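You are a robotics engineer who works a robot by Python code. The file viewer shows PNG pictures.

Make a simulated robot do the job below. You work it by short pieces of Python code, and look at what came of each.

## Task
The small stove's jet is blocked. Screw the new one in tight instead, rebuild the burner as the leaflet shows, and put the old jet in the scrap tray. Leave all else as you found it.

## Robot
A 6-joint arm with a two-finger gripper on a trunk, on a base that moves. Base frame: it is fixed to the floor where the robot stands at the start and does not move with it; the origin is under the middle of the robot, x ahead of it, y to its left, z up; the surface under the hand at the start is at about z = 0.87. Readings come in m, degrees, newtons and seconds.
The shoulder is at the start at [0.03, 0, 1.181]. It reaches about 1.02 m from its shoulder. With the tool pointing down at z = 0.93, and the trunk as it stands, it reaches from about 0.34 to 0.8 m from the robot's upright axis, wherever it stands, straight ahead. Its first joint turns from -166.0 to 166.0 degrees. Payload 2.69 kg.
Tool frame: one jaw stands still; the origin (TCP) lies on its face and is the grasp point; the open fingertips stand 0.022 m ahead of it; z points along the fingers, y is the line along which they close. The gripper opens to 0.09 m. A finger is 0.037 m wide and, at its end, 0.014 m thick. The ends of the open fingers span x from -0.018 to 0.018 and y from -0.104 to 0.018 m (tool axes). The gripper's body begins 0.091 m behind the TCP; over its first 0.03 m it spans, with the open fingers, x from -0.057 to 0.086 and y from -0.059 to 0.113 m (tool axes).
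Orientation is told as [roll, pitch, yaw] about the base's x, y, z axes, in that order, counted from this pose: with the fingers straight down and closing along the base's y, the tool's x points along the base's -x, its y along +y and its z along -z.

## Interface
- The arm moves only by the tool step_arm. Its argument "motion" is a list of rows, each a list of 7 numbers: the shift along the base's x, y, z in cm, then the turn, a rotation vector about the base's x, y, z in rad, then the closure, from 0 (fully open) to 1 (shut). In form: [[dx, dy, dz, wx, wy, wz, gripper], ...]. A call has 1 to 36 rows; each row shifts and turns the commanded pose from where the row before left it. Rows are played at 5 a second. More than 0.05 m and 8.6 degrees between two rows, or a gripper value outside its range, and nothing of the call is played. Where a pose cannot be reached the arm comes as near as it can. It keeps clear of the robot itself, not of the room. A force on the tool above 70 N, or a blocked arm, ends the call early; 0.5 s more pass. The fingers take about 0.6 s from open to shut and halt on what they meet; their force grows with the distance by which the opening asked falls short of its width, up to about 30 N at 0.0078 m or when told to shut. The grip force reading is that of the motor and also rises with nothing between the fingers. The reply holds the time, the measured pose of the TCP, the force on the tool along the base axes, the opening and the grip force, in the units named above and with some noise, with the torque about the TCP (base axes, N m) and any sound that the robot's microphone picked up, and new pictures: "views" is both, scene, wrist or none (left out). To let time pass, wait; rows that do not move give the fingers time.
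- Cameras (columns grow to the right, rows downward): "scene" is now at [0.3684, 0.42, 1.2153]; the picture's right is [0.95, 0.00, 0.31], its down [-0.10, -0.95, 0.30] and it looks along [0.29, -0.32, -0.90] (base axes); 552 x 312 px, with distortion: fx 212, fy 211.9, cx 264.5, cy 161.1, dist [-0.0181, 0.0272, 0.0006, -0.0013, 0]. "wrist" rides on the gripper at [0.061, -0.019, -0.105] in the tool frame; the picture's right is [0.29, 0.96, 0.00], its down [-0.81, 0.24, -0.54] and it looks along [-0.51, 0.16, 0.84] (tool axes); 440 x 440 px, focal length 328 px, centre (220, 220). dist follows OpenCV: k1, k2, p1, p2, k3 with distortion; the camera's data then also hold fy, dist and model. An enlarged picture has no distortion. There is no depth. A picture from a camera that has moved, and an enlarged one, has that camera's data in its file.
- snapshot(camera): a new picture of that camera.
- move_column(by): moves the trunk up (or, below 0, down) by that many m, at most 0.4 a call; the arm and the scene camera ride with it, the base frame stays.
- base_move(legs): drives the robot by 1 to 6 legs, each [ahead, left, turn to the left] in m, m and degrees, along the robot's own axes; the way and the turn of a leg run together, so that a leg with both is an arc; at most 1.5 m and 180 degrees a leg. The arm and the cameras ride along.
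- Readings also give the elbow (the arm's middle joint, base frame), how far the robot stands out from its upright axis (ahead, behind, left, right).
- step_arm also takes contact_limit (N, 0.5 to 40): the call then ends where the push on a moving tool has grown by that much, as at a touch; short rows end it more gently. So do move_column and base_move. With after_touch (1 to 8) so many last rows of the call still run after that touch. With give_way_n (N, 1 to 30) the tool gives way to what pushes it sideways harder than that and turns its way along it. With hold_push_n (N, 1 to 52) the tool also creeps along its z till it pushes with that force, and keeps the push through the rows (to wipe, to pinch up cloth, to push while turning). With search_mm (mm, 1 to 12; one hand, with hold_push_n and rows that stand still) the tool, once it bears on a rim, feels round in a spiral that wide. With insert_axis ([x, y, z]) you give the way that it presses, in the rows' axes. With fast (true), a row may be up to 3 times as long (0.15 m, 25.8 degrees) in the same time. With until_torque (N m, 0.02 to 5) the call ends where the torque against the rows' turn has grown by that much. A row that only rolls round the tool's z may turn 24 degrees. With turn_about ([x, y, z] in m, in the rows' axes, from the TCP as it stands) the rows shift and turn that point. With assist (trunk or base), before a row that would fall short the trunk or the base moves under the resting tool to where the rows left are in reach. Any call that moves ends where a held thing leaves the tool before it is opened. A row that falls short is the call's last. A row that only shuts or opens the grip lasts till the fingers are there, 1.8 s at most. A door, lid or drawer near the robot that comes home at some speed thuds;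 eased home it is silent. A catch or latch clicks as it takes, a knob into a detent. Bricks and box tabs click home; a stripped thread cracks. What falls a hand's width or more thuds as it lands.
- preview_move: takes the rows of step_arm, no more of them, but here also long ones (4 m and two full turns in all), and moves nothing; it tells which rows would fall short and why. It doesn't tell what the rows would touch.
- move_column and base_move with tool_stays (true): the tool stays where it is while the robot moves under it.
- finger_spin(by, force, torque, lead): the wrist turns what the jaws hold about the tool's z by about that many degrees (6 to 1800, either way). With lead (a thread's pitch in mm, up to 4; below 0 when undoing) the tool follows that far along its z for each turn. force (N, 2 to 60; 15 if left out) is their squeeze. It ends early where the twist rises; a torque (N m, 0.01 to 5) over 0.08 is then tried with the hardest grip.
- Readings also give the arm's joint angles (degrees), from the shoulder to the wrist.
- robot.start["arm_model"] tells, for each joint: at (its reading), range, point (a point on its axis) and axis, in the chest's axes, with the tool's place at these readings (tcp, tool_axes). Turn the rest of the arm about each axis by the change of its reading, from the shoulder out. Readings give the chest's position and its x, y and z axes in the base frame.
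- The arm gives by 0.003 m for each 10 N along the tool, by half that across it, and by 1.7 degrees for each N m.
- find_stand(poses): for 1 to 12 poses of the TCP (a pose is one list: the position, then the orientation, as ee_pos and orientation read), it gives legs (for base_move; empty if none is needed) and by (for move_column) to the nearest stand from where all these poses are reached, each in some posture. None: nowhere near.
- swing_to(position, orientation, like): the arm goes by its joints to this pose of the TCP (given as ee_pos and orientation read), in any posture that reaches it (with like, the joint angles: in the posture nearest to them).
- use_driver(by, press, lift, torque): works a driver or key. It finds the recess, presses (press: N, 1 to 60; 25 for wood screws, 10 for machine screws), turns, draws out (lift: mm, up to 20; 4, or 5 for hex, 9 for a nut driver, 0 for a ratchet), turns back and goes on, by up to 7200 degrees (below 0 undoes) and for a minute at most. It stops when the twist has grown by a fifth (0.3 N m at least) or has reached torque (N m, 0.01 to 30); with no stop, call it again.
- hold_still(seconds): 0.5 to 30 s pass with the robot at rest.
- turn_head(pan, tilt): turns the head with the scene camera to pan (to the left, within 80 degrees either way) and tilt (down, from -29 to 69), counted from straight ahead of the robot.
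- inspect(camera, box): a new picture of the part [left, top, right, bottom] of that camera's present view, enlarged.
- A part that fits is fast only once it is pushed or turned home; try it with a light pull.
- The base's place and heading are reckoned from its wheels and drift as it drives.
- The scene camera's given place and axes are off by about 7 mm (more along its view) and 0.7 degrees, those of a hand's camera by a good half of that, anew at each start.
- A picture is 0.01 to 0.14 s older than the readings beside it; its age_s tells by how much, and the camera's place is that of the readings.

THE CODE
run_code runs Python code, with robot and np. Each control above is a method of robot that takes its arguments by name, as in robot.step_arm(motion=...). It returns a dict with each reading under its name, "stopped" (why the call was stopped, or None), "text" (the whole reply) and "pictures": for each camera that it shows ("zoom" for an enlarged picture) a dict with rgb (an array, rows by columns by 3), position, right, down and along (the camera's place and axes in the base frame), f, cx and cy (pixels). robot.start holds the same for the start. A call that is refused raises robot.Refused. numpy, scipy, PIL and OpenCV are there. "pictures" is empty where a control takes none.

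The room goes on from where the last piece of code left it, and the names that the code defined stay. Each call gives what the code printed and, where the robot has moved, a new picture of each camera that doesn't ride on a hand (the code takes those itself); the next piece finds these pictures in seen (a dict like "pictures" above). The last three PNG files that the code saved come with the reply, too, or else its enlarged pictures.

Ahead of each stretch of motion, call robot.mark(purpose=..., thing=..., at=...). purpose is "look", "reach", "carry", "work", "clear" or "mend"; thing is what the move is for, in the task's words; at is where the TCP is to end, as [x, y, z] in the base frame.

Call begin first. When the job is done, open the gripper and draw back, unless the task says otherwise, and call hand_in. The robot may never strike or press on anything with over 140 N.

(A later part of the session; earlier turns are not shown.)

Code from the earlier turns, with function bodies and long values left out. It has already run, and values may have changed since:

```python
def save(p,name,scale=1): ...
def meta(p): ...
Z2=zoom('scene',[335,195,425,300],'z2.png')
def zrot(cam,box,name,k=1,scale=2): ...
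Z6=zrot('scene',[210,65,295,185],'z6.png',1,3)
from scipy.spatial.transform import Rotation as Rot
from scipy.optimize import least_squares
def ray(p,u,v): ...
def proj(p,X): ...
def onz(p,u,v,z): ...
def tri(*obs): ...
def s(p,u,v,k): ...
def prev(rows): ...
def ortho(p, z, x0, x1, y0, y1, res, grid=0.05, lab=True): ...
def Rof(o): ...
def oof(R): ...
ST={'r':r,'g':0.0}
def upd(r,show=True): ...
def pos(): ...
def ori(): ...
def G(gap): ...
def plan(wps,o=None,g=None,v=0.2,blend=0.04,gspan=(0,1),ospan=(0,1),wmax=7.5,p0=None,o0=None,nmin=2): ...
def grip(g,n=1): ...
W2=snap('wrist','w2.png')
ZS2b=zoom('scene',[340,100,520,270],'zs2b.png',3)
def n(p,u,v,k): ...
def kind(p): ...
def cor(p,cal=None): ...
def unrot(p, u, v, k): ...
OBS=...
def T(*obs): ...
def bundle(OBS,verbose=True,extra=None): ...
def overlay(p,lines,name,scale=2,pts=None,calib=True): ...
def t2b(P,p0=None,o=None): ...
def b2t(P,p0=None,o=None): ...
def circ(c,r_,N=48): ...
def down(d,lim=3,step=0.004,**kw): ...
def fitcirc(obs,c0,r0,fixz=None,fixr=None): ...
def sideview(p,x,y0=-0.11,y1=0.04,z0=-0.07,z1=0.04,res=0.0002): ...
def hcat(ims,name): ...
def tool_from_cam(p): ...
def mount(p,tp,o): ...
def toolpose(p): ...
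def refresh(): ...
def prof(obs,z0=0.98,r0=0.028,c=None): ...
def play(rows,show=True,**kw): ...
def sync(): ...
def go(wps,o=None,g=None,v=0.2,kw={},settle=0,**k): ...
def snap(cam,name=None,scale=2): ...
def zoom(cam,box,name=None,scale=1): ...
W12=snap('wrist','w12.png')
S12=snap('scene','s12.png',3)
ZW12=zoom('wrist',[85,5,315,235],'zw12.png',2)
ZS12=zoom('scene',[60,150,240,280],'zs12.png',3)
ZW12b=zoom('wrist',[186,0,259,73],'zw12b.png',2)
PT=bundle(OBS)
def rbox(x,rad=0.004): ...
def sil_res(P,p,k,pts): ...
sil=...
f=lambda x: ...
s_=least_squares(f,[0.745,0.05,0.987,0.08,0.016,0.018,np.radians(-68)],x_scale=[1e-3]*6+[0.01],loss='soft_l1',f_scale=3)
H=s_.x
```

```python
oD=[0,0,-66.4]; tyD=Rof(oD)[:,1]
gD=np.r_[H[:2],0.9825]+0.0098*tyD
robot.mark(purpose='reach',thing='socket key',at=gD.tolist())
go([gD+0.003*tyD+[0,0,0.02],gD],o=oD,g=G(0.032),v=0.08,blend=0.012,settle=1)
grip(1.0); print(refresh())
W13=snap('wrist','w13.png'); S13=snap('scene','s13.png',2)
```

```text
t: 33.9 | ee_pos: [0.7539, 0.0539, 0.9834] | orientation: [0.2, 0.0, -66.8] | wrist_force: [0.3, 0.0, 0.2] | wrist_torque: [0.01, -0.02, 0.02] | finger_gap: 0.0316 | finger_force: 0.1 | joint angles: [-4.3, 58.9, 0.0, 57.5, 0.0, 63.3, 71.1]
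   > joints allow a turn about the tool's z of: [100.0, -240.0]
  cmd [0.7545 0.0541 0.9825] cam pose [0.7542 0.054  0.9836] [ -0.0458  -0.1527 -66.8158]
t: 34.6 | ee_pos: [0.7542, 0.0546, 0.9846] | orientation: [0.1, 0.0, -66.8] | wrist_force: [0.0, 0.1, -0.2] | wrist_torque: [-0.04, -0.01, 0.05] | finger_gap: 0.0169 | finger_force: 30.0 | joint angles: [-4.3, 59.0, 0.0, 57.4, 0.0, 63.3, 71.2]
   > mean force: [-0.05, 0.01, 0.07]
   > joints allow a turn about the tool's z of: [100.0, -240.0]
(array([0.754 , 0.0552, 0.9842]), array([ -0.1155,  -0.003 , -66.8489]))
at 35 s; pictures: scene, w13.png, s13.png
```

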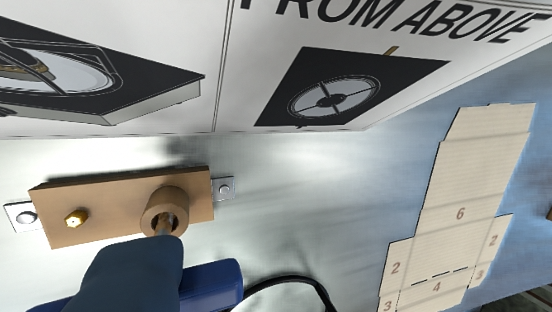

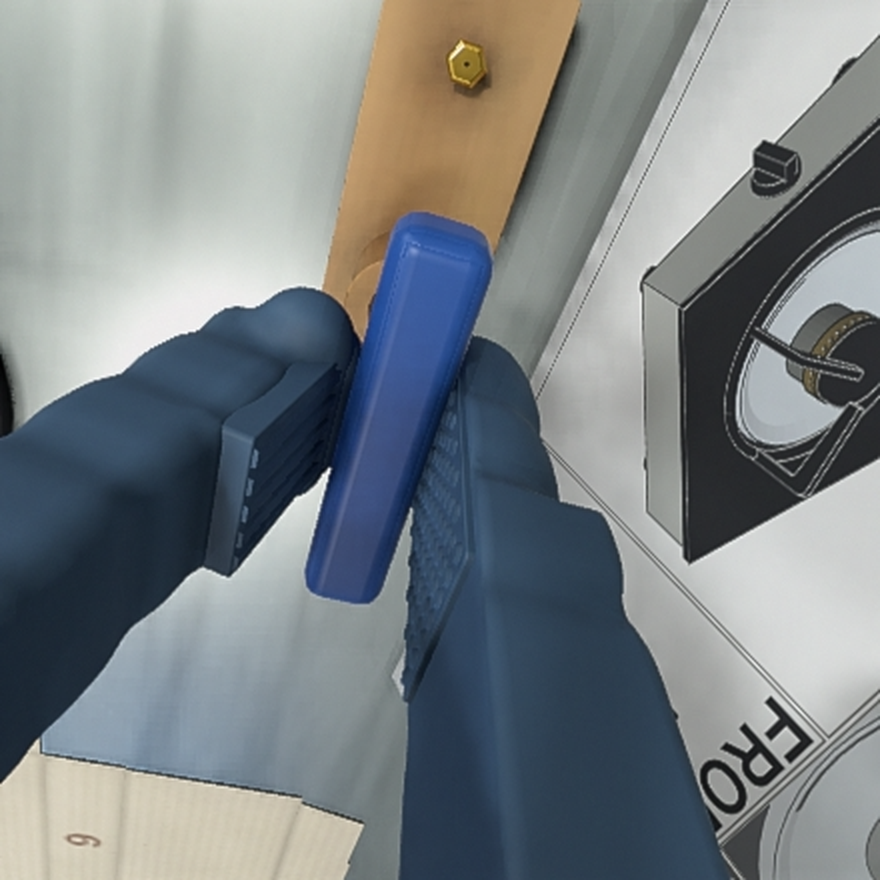

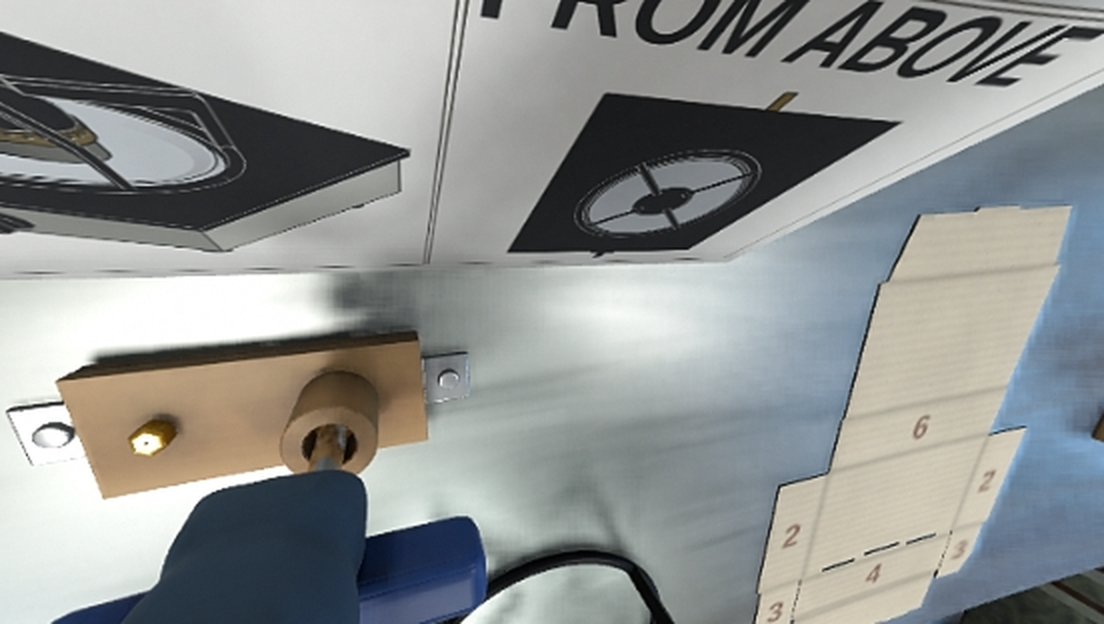

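```python
GD=ST['cmd'].copy(); GDcam=pos().copy(); GDo=ori().copy(); GDR=ST['cmdR'].copy()
JET=np.array([0.4137,0.3536,0.966])
hov=np.r_[JET[:2],1.10]+0.0088*tyD
robot.mark(purpose='carry',thing='socket key',at=hov.tolist())
go([GD+[0,0,0.085],[0.60,0.19,1.11],hov],v=0.2,blend=0.025,settle=1)
W14=snap('wrist','w14.png'); S14=snap('scene','s14.png',3)
```

```text
t: 39.0 | ee_pos: [0.421, 0.3567, 1.1006] | orientation: [0.2, 0.0, -66.4] | wrist_force: [-0.5, 0.2, -0.5] | wrist_torque: [-0.03, 0.0, -0.01] | finger_gap: 0.0169 | finger_force: 30.1 | joint angles: [-42.5, 24.2, 0.0, 102.9, -0.3, 52.6, 109.1]
   > joints allow a turn about the tool's z of: [60.0, -280.0]
  cmd [0.4218 0.3571 1.1   ] cam pose [0.42   0.3565 1.1012] [  0.1539  -0.139  -66.4025]
at 39 s; pictures: scene, w14.png, s14.png
```

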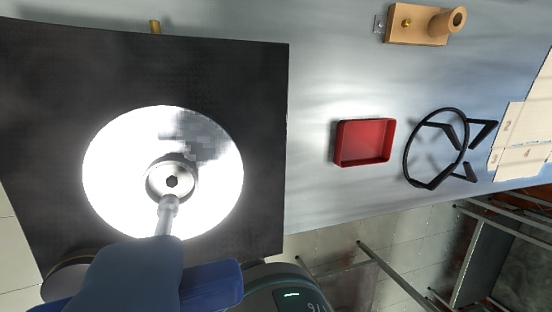

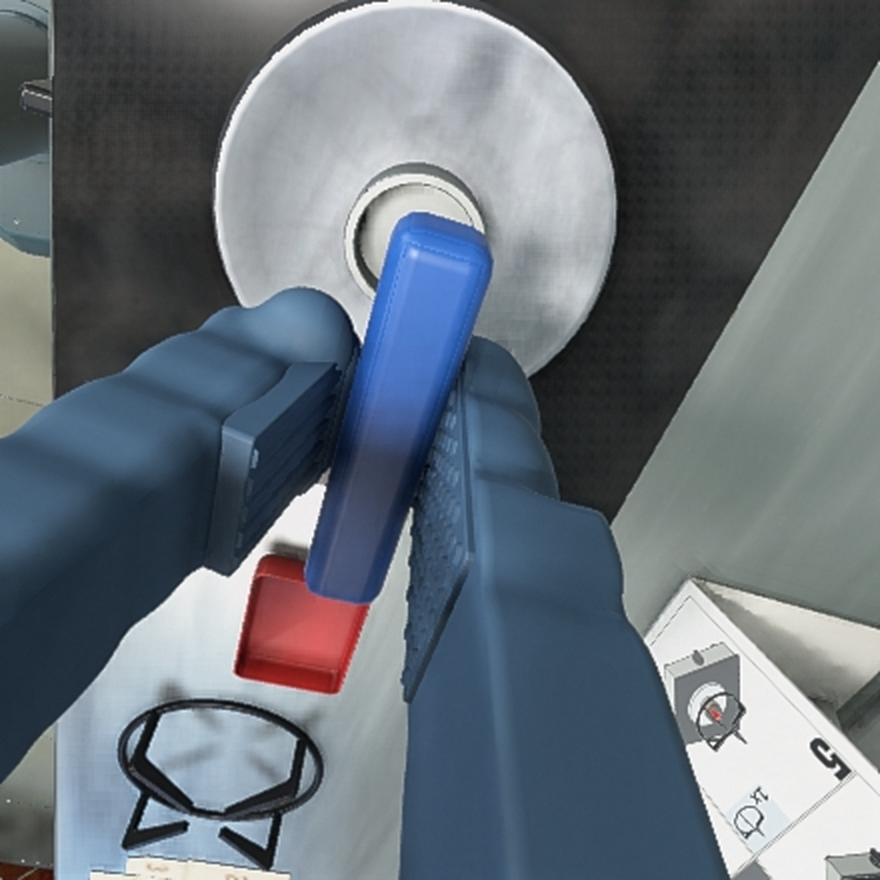

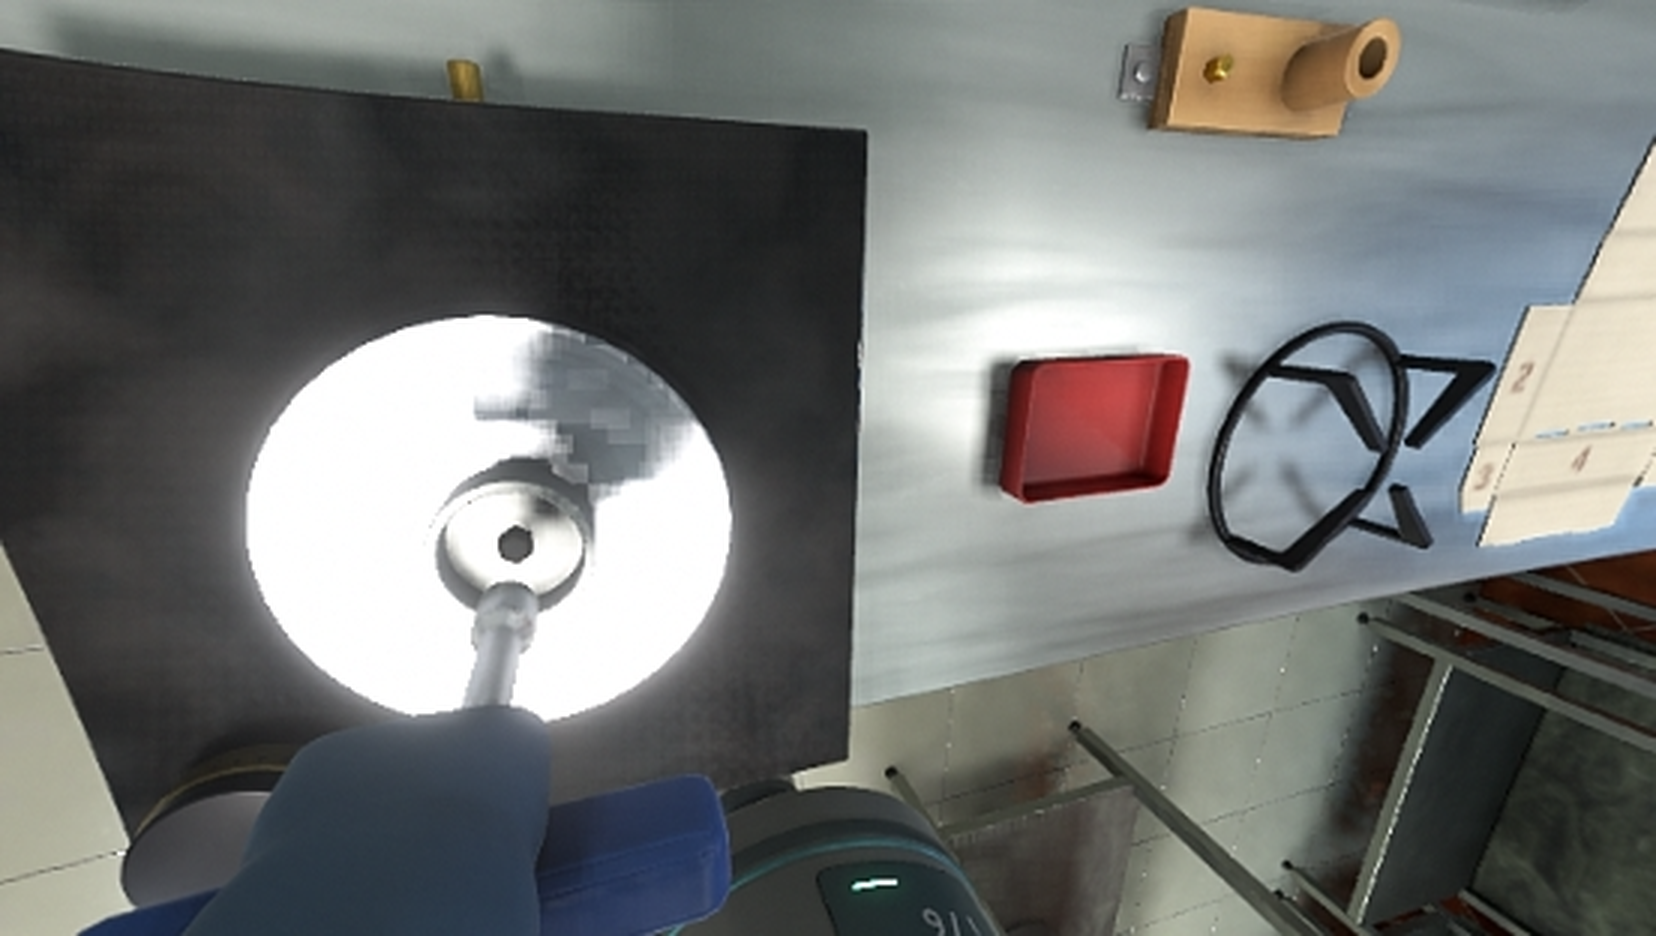

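```python
ZS14=zoom('scene',[125,150,215,240],'zs14.png',3); ZW14=zoom('wrist',[160,70,260,170],'zw14.png',2)
OBS['BR']+=[n(S14,867,130,3)]; OBS['FR']+=[n(S14,848,759,3)]; OBS['jet']+=[n(S14,1222,66,3),n(W13,466,64,2),n(S13,148,440,2)]
OBS['stand']+=[n(S14,1373,58,3)]; OBS['leaf']+=[n(W14,692,577,2)]
OBS['bRB']+=[n(S13,419,340,2)];OBS['bRF']+=[n(S13,428,439,2)];OBS['bLB']+=[n(S13,57,381,2)];OBS['bLF']+=[n(S13,105,497,2)]
OBS['lf1']+=[n(S13,409,154,2),n(W13,690,562,2)]
```

```text
at 39 s; pictures: zs14.png, zw14.png
```

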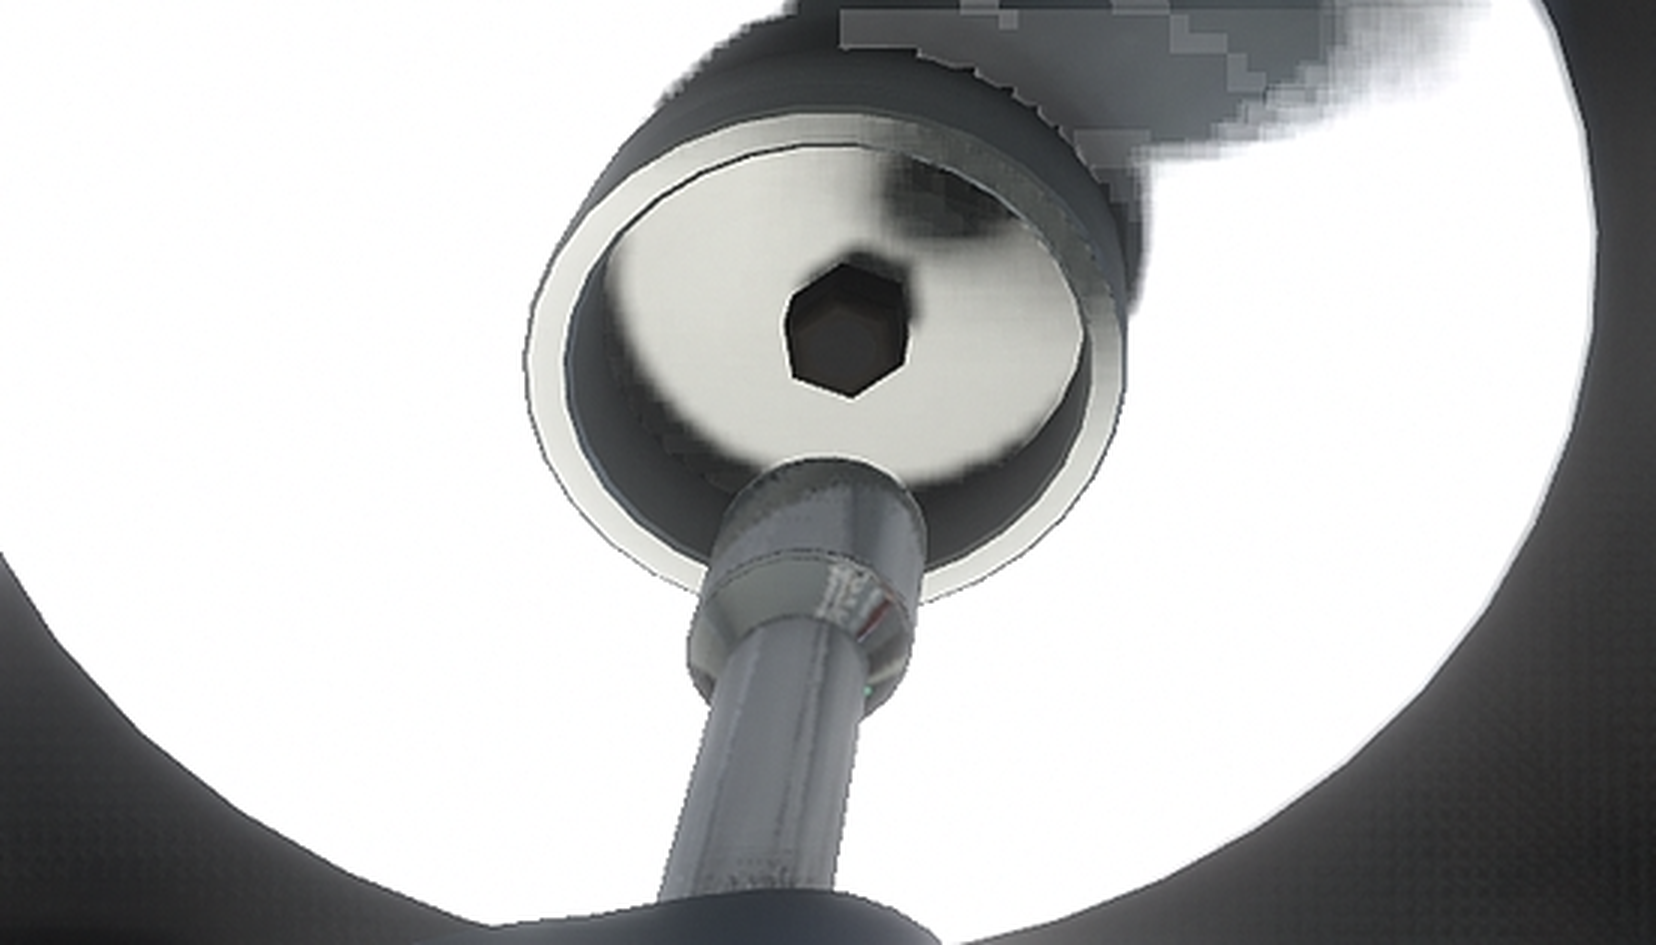

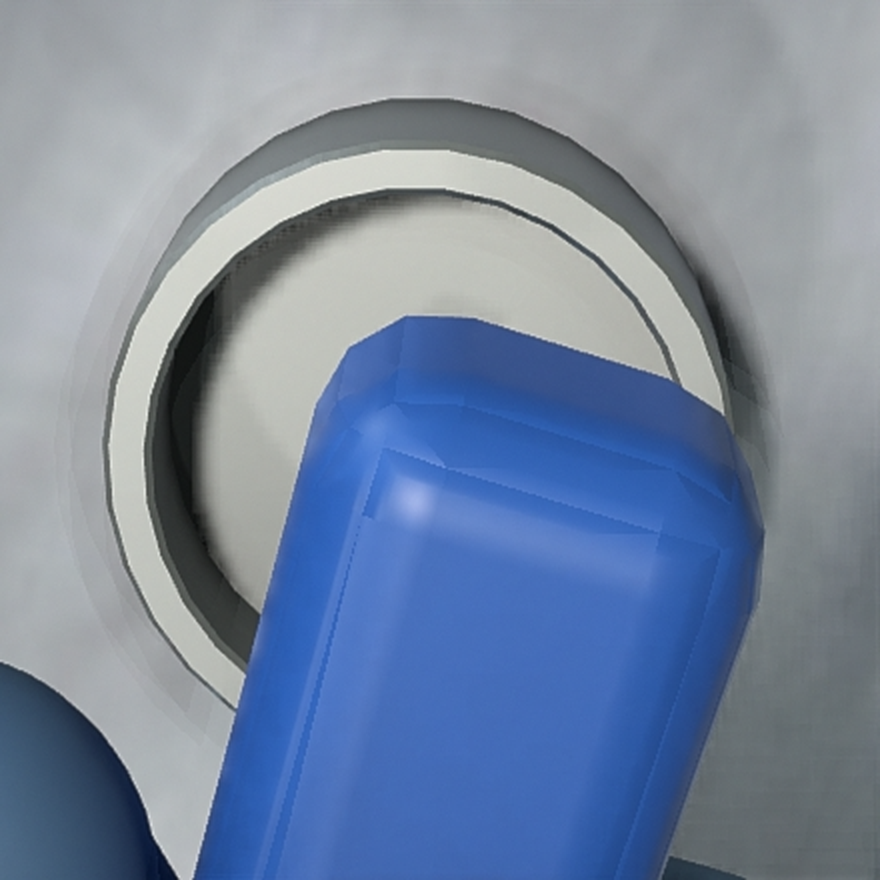

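```python
OBS['old']+=[n(ZS14,848,347,3)]
PT=bundle(OBS)
def tray_(p,u,v):
    o_,d=ray(cor(p),u,v); return b2t(o_,p['tcp'],p['o']), d@Rof(p['o'])
o_,d=tray_(ZS14,824/3,537/3)
for L in (0.09,0.095,0.1,0.105,0.11,0.115): 
    P=o_+d*(L-o_[2])/d[2]; a_,b_=[ (lambda q:q[0]+q[1]*(L-q[0][2])/q[1][2])(tray_(ZS14,u/3,v/3)) for u,v in((721,530),(927,543))]
    print(L,P,np.linalg.norm(a_-b_))
print('stand in tool at grip',b2t(PT['stand'],GDcam,GDo))
print('jet in tool',b2t(PT['old']))
print('rim',fitcirc([(ZS14,3,[(565,365),(620,220),(740,155),(850,144),(1000,200),(1085,330),(1060,460),(960,550),(650,540),(580,440)]),(ZW14,2,[(147,450),(200,300),(330,205),(430,188),(560,230),(660,335),(175,585),(225,655)])],[0.414,0.353,0.97],0.022))
for u,v in [(793,376),(851,398),(905,363),(908,312),(786,322)]:
    P=onz(cor(ZS14),u/3,v/3,PT['old'][2]-0.002); dd=P-PT['old']; print(np.round(np.hypot(*dd[:2])*1000,1),np.round(np.degrees(np.arctan2(dd[1],dd[0]))))
```

```text
s [ 2.8896  5.547  -9.947 ] [ 0.1002 -0.5309  0.1521] +- [0.5 0.6 0.5] [0.05 0.06 0.04]
w [ 2.1016 -1.3866 -6.8371] [ 0.4003 -0.0212 -0.2347] +- [0.5 0.6 0.6] [0.08 0.07 0.07]
BR [0.5879 0.2879 0.9525] +- [0.6 0.5 0.8] [0.6, 1.2, 0.4, 1.0, 0.5, 0.7, 1.2, 0.3, 1.1, 0.1, 1.6, 0.1, 2.5, 0.4, 1.3]
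FL [0.2397 0.4189 0.9479] +- [0.4 0.5 1.4] [1.6, 2.8, 0.1]
FR [0.3421 0.182  0.9508] +- [0.5 0.8 1.4] [1.3, 0.7, 0.9]
BL [0.4848 0.5248 0.9523] +- [0.9 0.7 1. ] [1.5, 1.2, 0.7, 0.7, 0.1]
leaf [0.7198 0.2766 0.877 ] +- [1.5 0.8 1.6] [2.7, 1.2, 1.1, 0.4, 0.5, 1.3, 1.7, 2.3, 1.3, 1.7]
foot [0.8909 0.3463 0.8806] +- [4.4 1.  2.9] [0.4, 1.5, 2.5, 0.7, 0.9, 3.1]
jet [0.7209 0.1076 0.8936] +- [0.4 0.3 0.7] [0.5, 1.1, 2.7, 0.8, 0.7, 1.4, 1.7, 0.3, 1.0, 1.7, 0.6, 1.4]
Btip [0.3951 0.3603 1.0063] +- [0.4 0.5 0.9] [0.3, 0.3, 1.3]
Ctip [0.433  0.3452 1.0069] +- [0.4 0.5 0.9] [0.3, 0.1, 1.7, 1.6]
Atip [0.4059 0.3341 1.0074] +- [0.4 0.5 0.9] [0.4, 0.4, 1.0, 0.9]
Dtip [0.422  0.3747 1.0126] +- [0.4 0.6 1.4] [0.1, 0.2]
Cout [0.4933 0.3222 1.0074] +- [0.6 0.6 1. ] [0.2, 0.8, 0.8, 0.6]
Aout [0.383  0.2753 1.0081] +- [0.4 0.5 0.8] [0.3, 0.2, 1.6]
old [0.4145 0.3533 0.967 ] +- [0.5 0.3 0.7] [0.2, 0.2, 0.1]
bRB [0.7826 0.0278 0.8865] +- [0.5 0.4 1.2] [0.3, 0.3, 0.1]
bRF [0.737  0.0081 0.8865] +- [0.5 0.4 0.9] [0.3, 0.6, 0.3, 0.5]
bLB [0.7354 0.1372 0.8865] +- [0.5 0.4 0.8] [0.4, 1.1, 1.0, 0.7, 0.4]
bLF [0.6899 0.1177 0.886 ] +- [0.6 0.4 0.8] [0.4, 1.8, 4.2, 1.9, 0.8]
stand [0.7463 0.0501 0.9184] +- [0.5 0.4 0.8] [0.4, 0.7, 0.4, 0.5, 3.3, 0.4]
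lf1 [0.8474 0.0562 0.9539] +- [0.5 0.4 0.9] [0.4, 0.7, 0.8, 0.3, 0.4]
lf2 [0.8751 0.0584 0.9973] +- [0.7 0.4 1.1] [0.1, 0.1]
0.09 [-0.003  -0.0039  0.09  ] 0.014675211529202571
0.095 [-0.0021 -0.0064  0.095 ] 0.015111855108894588
0.1 [-0.0013 -0.0089  0.1   ] 0.015548498688586607
0.105 [-0.0005 -0.0115  0.105 ] 0.015985142268278622
0.11 [ 0.0004 -0.014   0.11  ] 0.016421785847970632
0.115 [ 0.0012 -0.0165  0.115 ] 0.016858429427662656
stand in tool at grip [-0.0017 -0.0089  0.0658]
jet in tool [-0.0004 -0.0067  0.1342]
rim (array([0.4142, 0.3533, 0.9731, 0.0225]), array([ 0.1,  1. ,  0.5,  0.2, -0.3, -0.6, -1. , -1.3,  0.3, -0.1,  0.7,
        0.3, -0.2, -0.2, -0.6, -0.8,  1. ,  0.9]))
6.2 143.0
6.1 -162.0
5.6 -101.0
5.9 -46.0
5.8 88.0
at 39 s; pictures: none, as the robot has not moved
```

```python
TIP=np.array([-0.0013,-0.0089,0.100]); JET=PT['old'].copy()
def tipgoal(P,o): return np.array(P)-Rof(o)@TIP
g_=tipgoal(JET+[0,0,0.006],oD); print(g_)
robot.mark(purpose='work',thing='old jet',at=g_.tolist())
go([g_+[0.0008,0.0003,-0.0005]],o=oD,v=0.05,settle=1)
ZS15=zoom('scene',[125,150,215,240],'zs15.png',2); print('tip',t2b(TIP),'jet',JET)
```

```text
[0.4221 0.3581 1.073 ]
t: 40.4 | ee_pos: [0.4218, 0.357, 1.0729] | orientation: [0.2, 0.0, -66.4] | wrist_force: [-0.4, -0.1, -0.6] | wrist_torque: [-0.01, -0.01, 0.02] | finger_gap: 0.0169 | finger_force: 29.4 | joint angles: [-42.5, 26.3, 0.0, 104.4, -0.3, 49.0, 109.1]
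   > joints allow a turn about the tool's z of: [60.0, -280.0]
  cmd [0.4229 0.3584 1.0725] cam pose [0.4214 0.3564 1.073 ] [  0.229   -0.2239 -66.3755]
tip [0.4143 0.3515 0.973 ] jet [0.4145 0.3533 0.967 ]
at 40 s; pictures: scene, zs15.png
```

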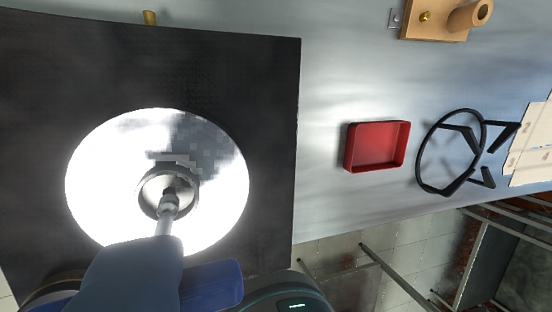

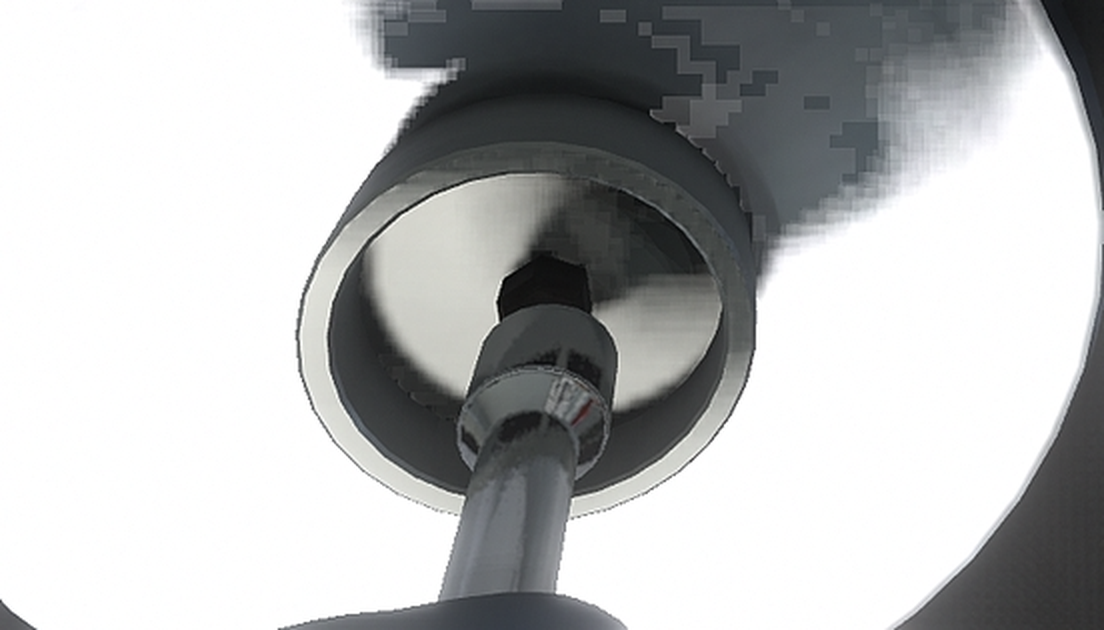

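```python
go([ST['cmd']+[-0.0003,0.002,0]],v=0.05)
print('tip',t2b(TIP))
r=robot.use_driver(by=-720,press=10,lift=9); upd(r); sync(); print(refresh()); print('tip',t2b(TIP))
S16=snap('scene','s16.png',2); ZS16=zoom('scene',[125,150,215,240],'zs16.png',2); W16=snap('wrist','w16.png')
```

```text
t: 41.3 | ee_pos: [0.4219, 0.3579, 1.0735] | orientation: [0.2, -0.1, -66.4] | wrist_force: [-0.2, 0.5, -0.1] | wrist_torque: [0.0, 0.02, 0.01] | finger_gap: 0.0169 | finger_force: 29.7 | joint angles: [-42.7, 26.5, 0.0, 104.0, -0.3, 49.2, 109.2]
   > joints allow a turn about the tool's z of: [60.0, -280.0]
  cmd [0.4226 0.3604 1.0725] cam pose [0.4205 0.3592 1.0741] [  0.1729  -0.2005 -66.3421]
tip [0.4133 0.3543 0.9741]
t: 60.5 | ee_pos: [0.4213, 0.3564, 1.0556] | orientation: [1.1, 1.7, -56.1] | wrist_force: [-0.1, 0.7, -0.4] | wrist_torque: [-0.02, 0.08, 0.0] | finger_gap: 0.0169 | finger_force: 30.2 | joint angles: [-41.7, 27.2, 0.0, 106.1, 2.1, 45.2, 96.5] | stopped: the grip bears no more twist
   > turned: -4.0
   > stopped: the grip bears no more twist
(array([0.42  , 0.3564, 1.0551]), array([  1.0392,   1.6357, -56.2281]))
tip [0.4133 0.3538 0.9549]
at 61 s; pictures: scene, s16.png, zs16.png, w16.png
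```

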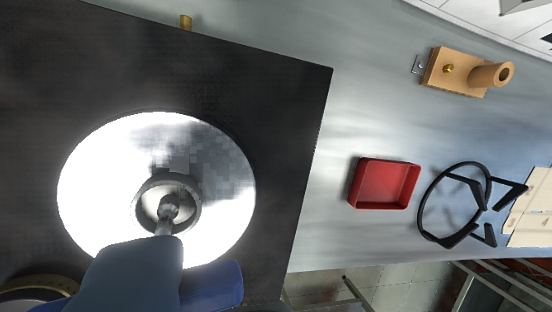

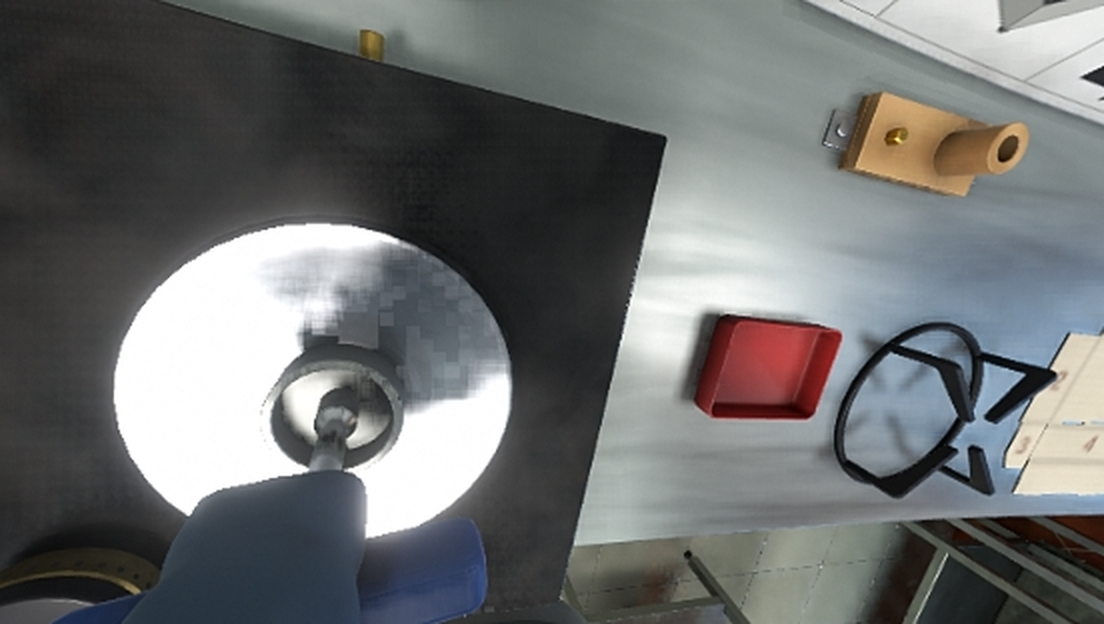

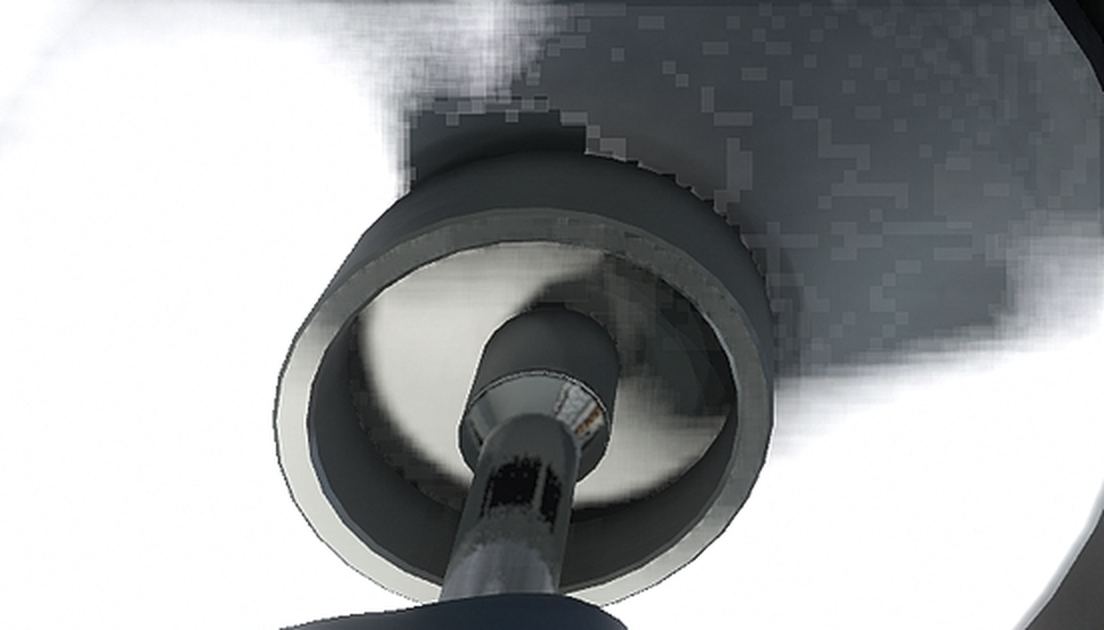

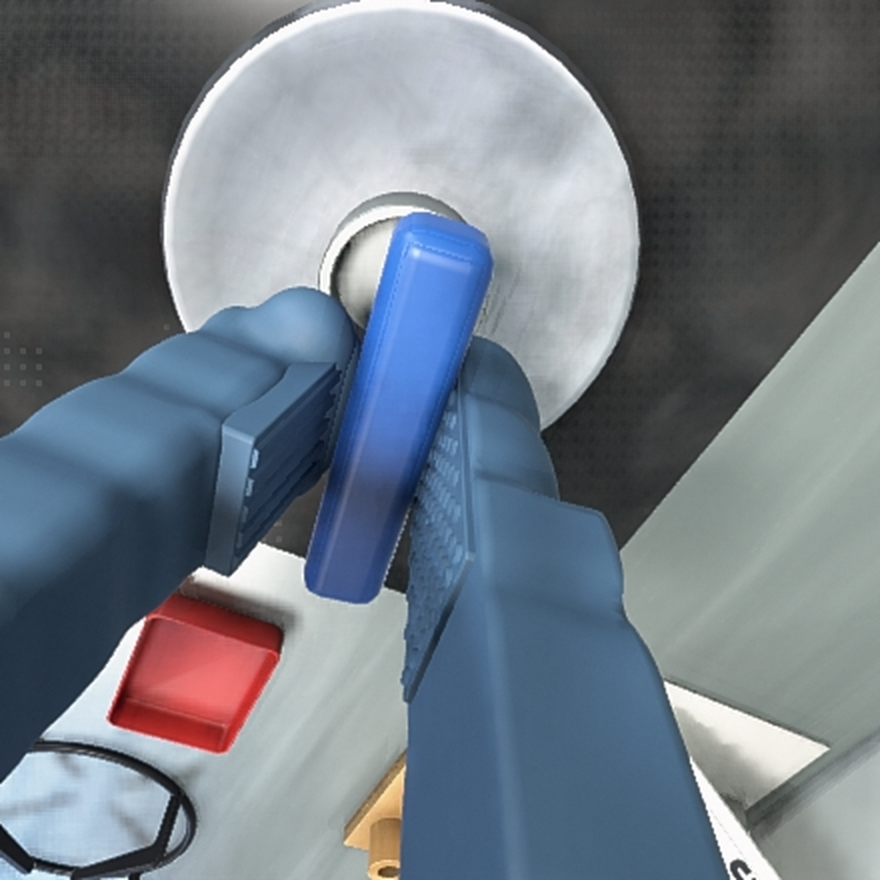

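```python
print(r['text'])
def tipvec(): return (ST['cmdR']@TIP).tolist()
o_=ori(); rv=Rot.from_matrix(Rof([0.2,0.2,o_[2]])@Rof(o_).T).as_rotvec()
rows=[[0,0,0,rv[0]/3,rv[1]/3,np.radians(1.5),1]]*3+[[0,0,0,0,0,np.radians(2),1]]*10
r=play(rows,turn_about=tipvec(),until_torque=1.1); print(refresh(),t2b(TIP))
W17=snap('wrist','w17.png'); ZS17=zoom('scene',[125,150,215,240],'zs17.png',2)
```

```text
t: 60.5
ee_pos: [0.4213, 0.3564, 1.0556]
orientation: [1.1, 1.7, -56.1]
wrist_force: [-0.1, 0.7, -0.4]
wrist_torque: [-0.02, 0.08, 0.0]
finger_gap: 0.0169
finger_force: 30.2
joint angles: [-41.7, 27.2, 0.0, 106.1, 2.1, 45.2, 96.5]
elbow: [0.1966, 0.1457, 1.5251]
trunk travel left (down, up): [-0.25, 0.29]
robot x, y, heading: [0.0003, -0.0028, -0.2]
stands out: [0.55, 0.27, 0.445, 0.27]
chest position: [0.0034, 0.0022, 1.1796]
chest axes: [[1.0, 0.0, -0.0024], [0.0, 1.0, -0.0017], [0.0024, 0.0017, 1.0]]
head pan, tilt: [-18.0, 18.7]
turned: -4.0
stopped: the grip bears no more twist
t: 63.5 | ee_pos: [0.4175, 0.3624, 1.0559] | orientation: [0.2, -0.1, -31.7] | wrist_force: [0.1, -1.5, 0.7] | wrist_torque: [-0.15, 0.02, -0.03] | finger_gap: 0.0169 | finger_force: 30.0 | joint angles: [-43.1, 27.7, 0.0, 105.1, 0.0, 46.6, 74.8]
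   > joints allow a turn about the tool's z of: [90.0, -240.0]
(array([0.4165, 0.3628, 1.0554]), array([  0.3937,  -0.0037, -31.6574])) [0.4133 0.3551 0.9554]
at 63 s; pictures: scene, w17.png, zs17.png
```

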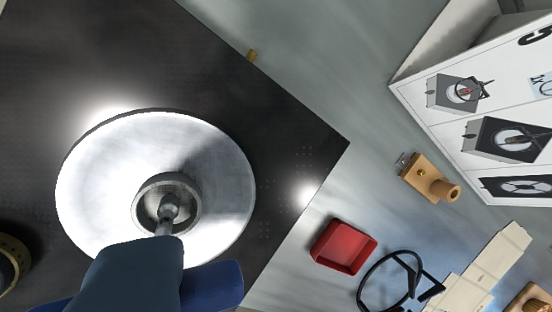

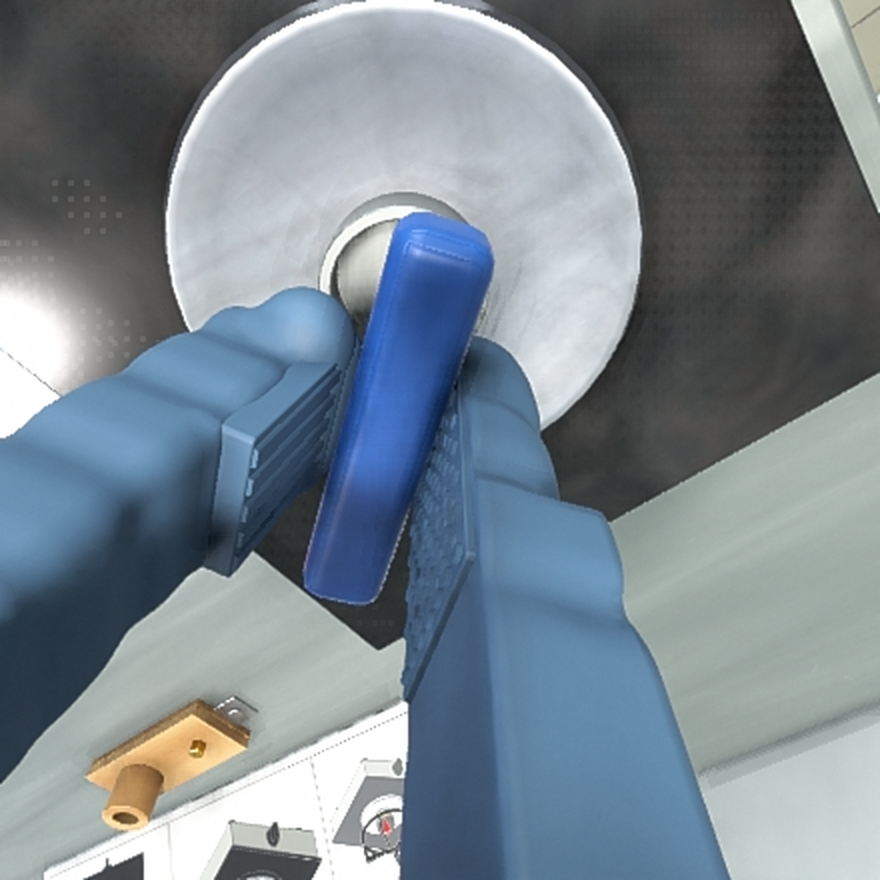

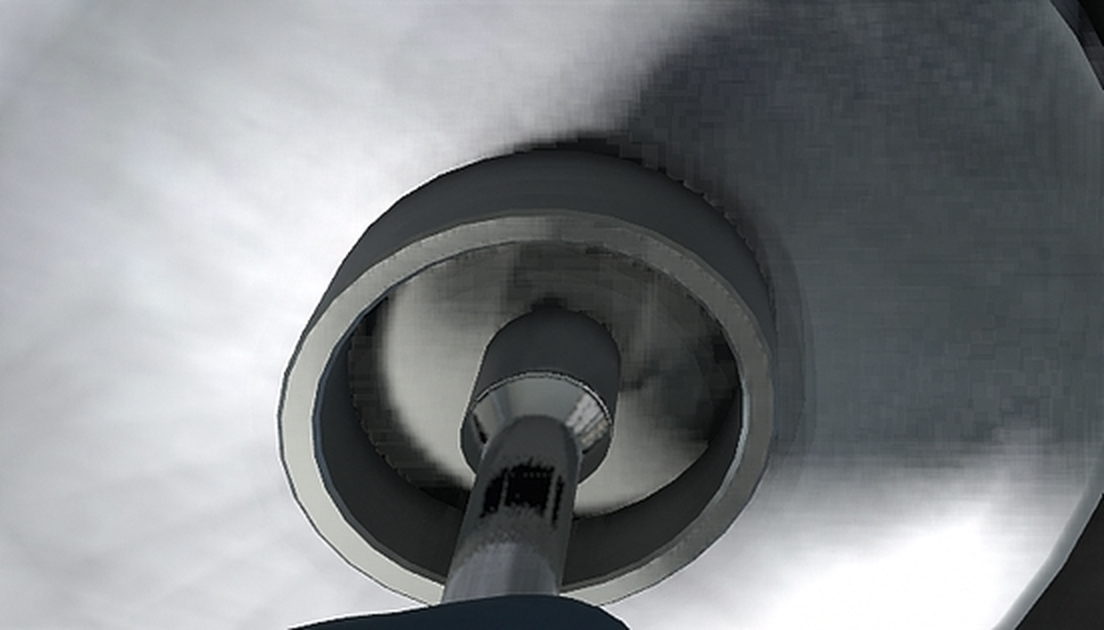

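```python
r=robot.use_driver(by=-720,press=6,lift=9); upd(r); sync(); print(refresh()); print('tip',t2b(TIP))
ZS18=zoom('scene',[125,150,215,240],'zs18.png',2); W18=snap('wrist','w18.png')
```

```text
t: 115.7 | ee_pos: [0.4111, 0.3483, 1.0671] | orientation: [1.9, 1.8, 176.6] | wrist_force: [0.2, -0.1, 0.1] | wrist_torque: [-0.01, 0.0, 0.05] | finger_gap: 0.0169 | finger_force: 29.7 | joint angles: [-43.6, 25.6, 0.0, 106.9, -3.4, 47.6, -130.6]
   > turned: -111.0
(array([0.4113, 0.3474, 1.065 ]), array([  1.7316,   1.8041, 176.6084]))
tip [0.4135 0.3531 0.9647]
at 116 s; pictures: scene, zs18.png, w18.png
```

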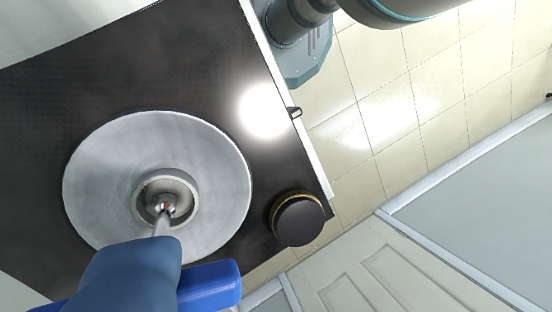

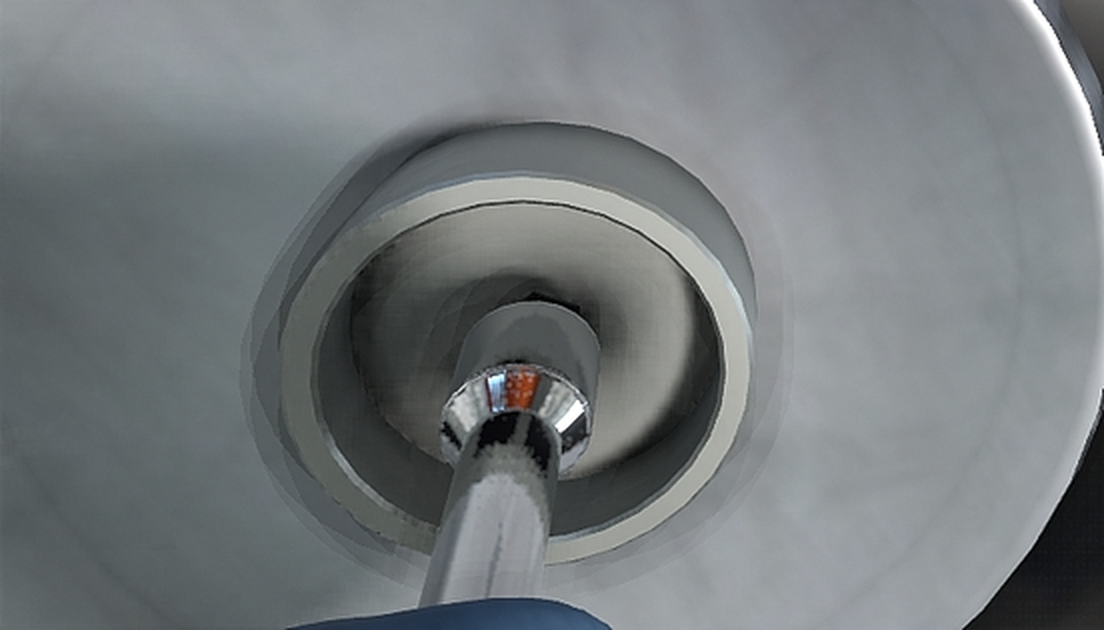

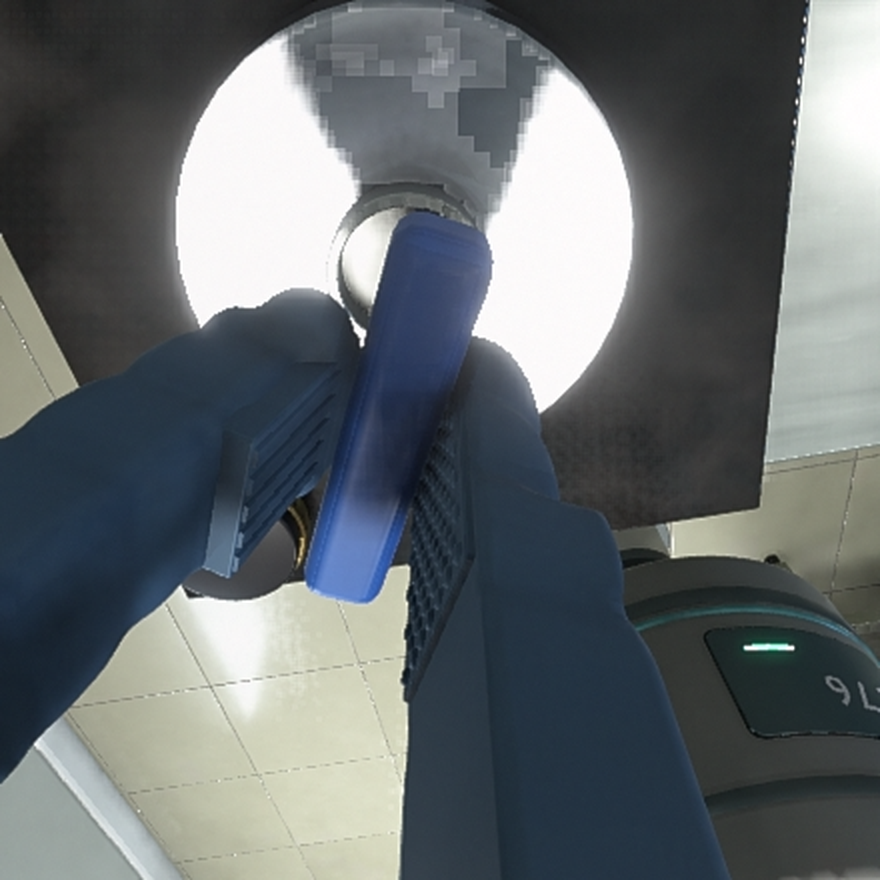

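```python
print(r['text'])
def tipfrom(p,u,v,L=0.100):
    o_,d=tray_(p,u,v); return o_+d*(L-o_[2])/d[2]
for p,u,v in ((ZS15,550,358),(ZS16,552,360),(ZS17,553,360),(ZS18,530,354)):
    Rt=Rof(p['o']); print(tipfrom(p,u/2,v/2), b2t(p['position'],p['tcp'],p['o']), np.array(p['along'])@Rt, p['cx'],p['cy'])
ZS18b=zoom('scene',[125,150,215,240],'zs18b.png',2)
```

```text
t: 115.7
ee_pos: [0.4111, 0.3483, 1.0671]
orientation: [1.9, 1.8, 176.6]
wrist_force: [0.2, -0.1, 0.1]
wrist_torque: [-0.01, 0.0, 0.05]
finger_gap: 0.0169
finger_force: 29.7
joint angles: [-43.6, 25.6, 0.0, 106.9, -3.4, 47.6, -130.6]
elbow: [0.1844, 0.1484, 1.5291]
trunk travel left (down, up): [-0.25, 0.29]
robot x, y, heading: [0.0003, -0.0028, -0.2]
stands out: [0.496, 0.27, 0.419, 0.27]
chest position: [0.0032, 0.0022, 1.1797]
chest axes: [[1.0, 0.0, -0.0023], [0.0, 1.0, -0.0018], [0.0023, 0.0018, 1.0]]
head pan, tilt: [-18.0, 18.7]
turned: -111.0
[-0.0005 -0.0103  0.1   ] [-0.031   0.0821 -0.067 ] [-0.2909 -0.3212  0.9013] 605.4 38.9
[-0.0016 -0.0093  0.1   ] [-0.0317  0.0834 -0.068 ] [-0.292  -0.3186  0.9018] 605.4 38.9
[-0.0028 -0.011   0.1   ] [-0.0327  0.082  -0.0675] [-0.2926 -0.3216  0.9005] 605.4 38.9
[ 0.0015 -0.0109  0.1   ] [-0.0308  0.0808 -0.0686] [-0.2937 -0.3185  0.9013] 605.4 38.9
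at 116 s; pictures: zs18b.png
```

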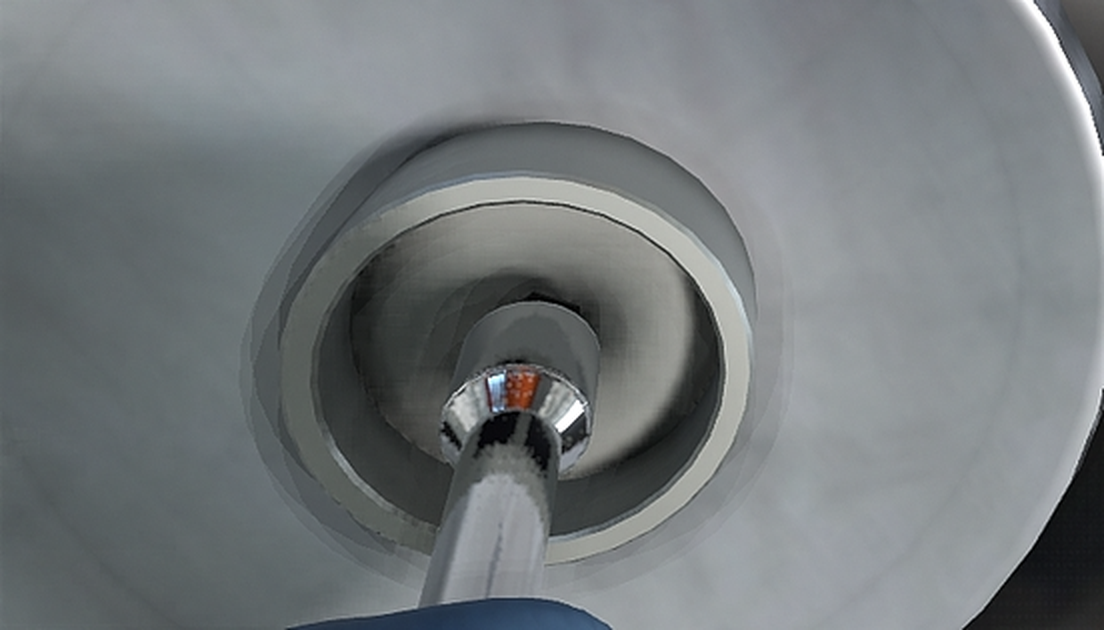

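```python
JE=np.array([0.4140,0.3539]); TIP=np.array([-0.0010,-0.0089,0.100])
YAW={'y':176.6}
def tippath(keys,dyaw=20,dz=0.008,xy=None):
    # keys: list of (yaw, tip z); the key is kept upright over xy
    xy=JE if xy is None else xy
    rows=[]; p=ST['cmd'].copy(); R=ST['cmdR'].copy(); y0=YAW['y']; z0=(p+R@TIP)[2]
    for y1,z1 in keys:
        N=max(1,int(np.ceil(max(abs(y1-y0)/dyaw,abs(z1-z0)/dz)-1e-6)))
        for i in range(1,N+1):
            y=y0+(y1-y0)*i/N; z=z0+(z1-z0)*i/N; Rn=Rof([0,0,y]); pn=np.r_[xy,z]-Rn@TIP
            rows.append([*((pn-p)*100),*Rot.from_matrix(Rn@R.T).as_rotvec(),ST['g']]); p,R=pn,Rn
        y0,z0=y1,z1
    YAW['y']=y0; return rows
def tipnow(): return pos()+Rof(ori())@TIP
ST['cmd']=np.array([0.4111,0.3483,1.0665]); ST['cmdR']=Rof([1.9,1.8,176.6])
rows=tippath([(176.6,0.980),(165,0.984),(-105,0.984),(-115,0.984)])+[[0,0,0,0,0,0,1]]
print(robot.preview_move(motion=[[float(x) for x in q] for q in rows])['text'])
play(rows,fast=True); print(tipnow())
ZS19=zoom('scene',[125,150,215,240],'zs19.png',3)
```

```text
every row is in reach
t: 120.0 | ee_pos: [0.4223, 0.3523, 1.0839] | orientation: [0.0, -0.2, -115.2] | wrist_force: [-0.4, -1.1, 0.0] | wrist_torque: [-0.01, 0.04, 0.06] | finger_gap: 0.0169 | finger_force: 30.1 | joint angles: [-41.8, 25.3, 0.0, 104.0, -0.1, 50.6, 157.1]
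   > joints allow a turn about the tool's z of: [10.0, -330.0]
[0.4137 0.3549 0.9839]
at 120 s; pictures: scene, zs19.png
```

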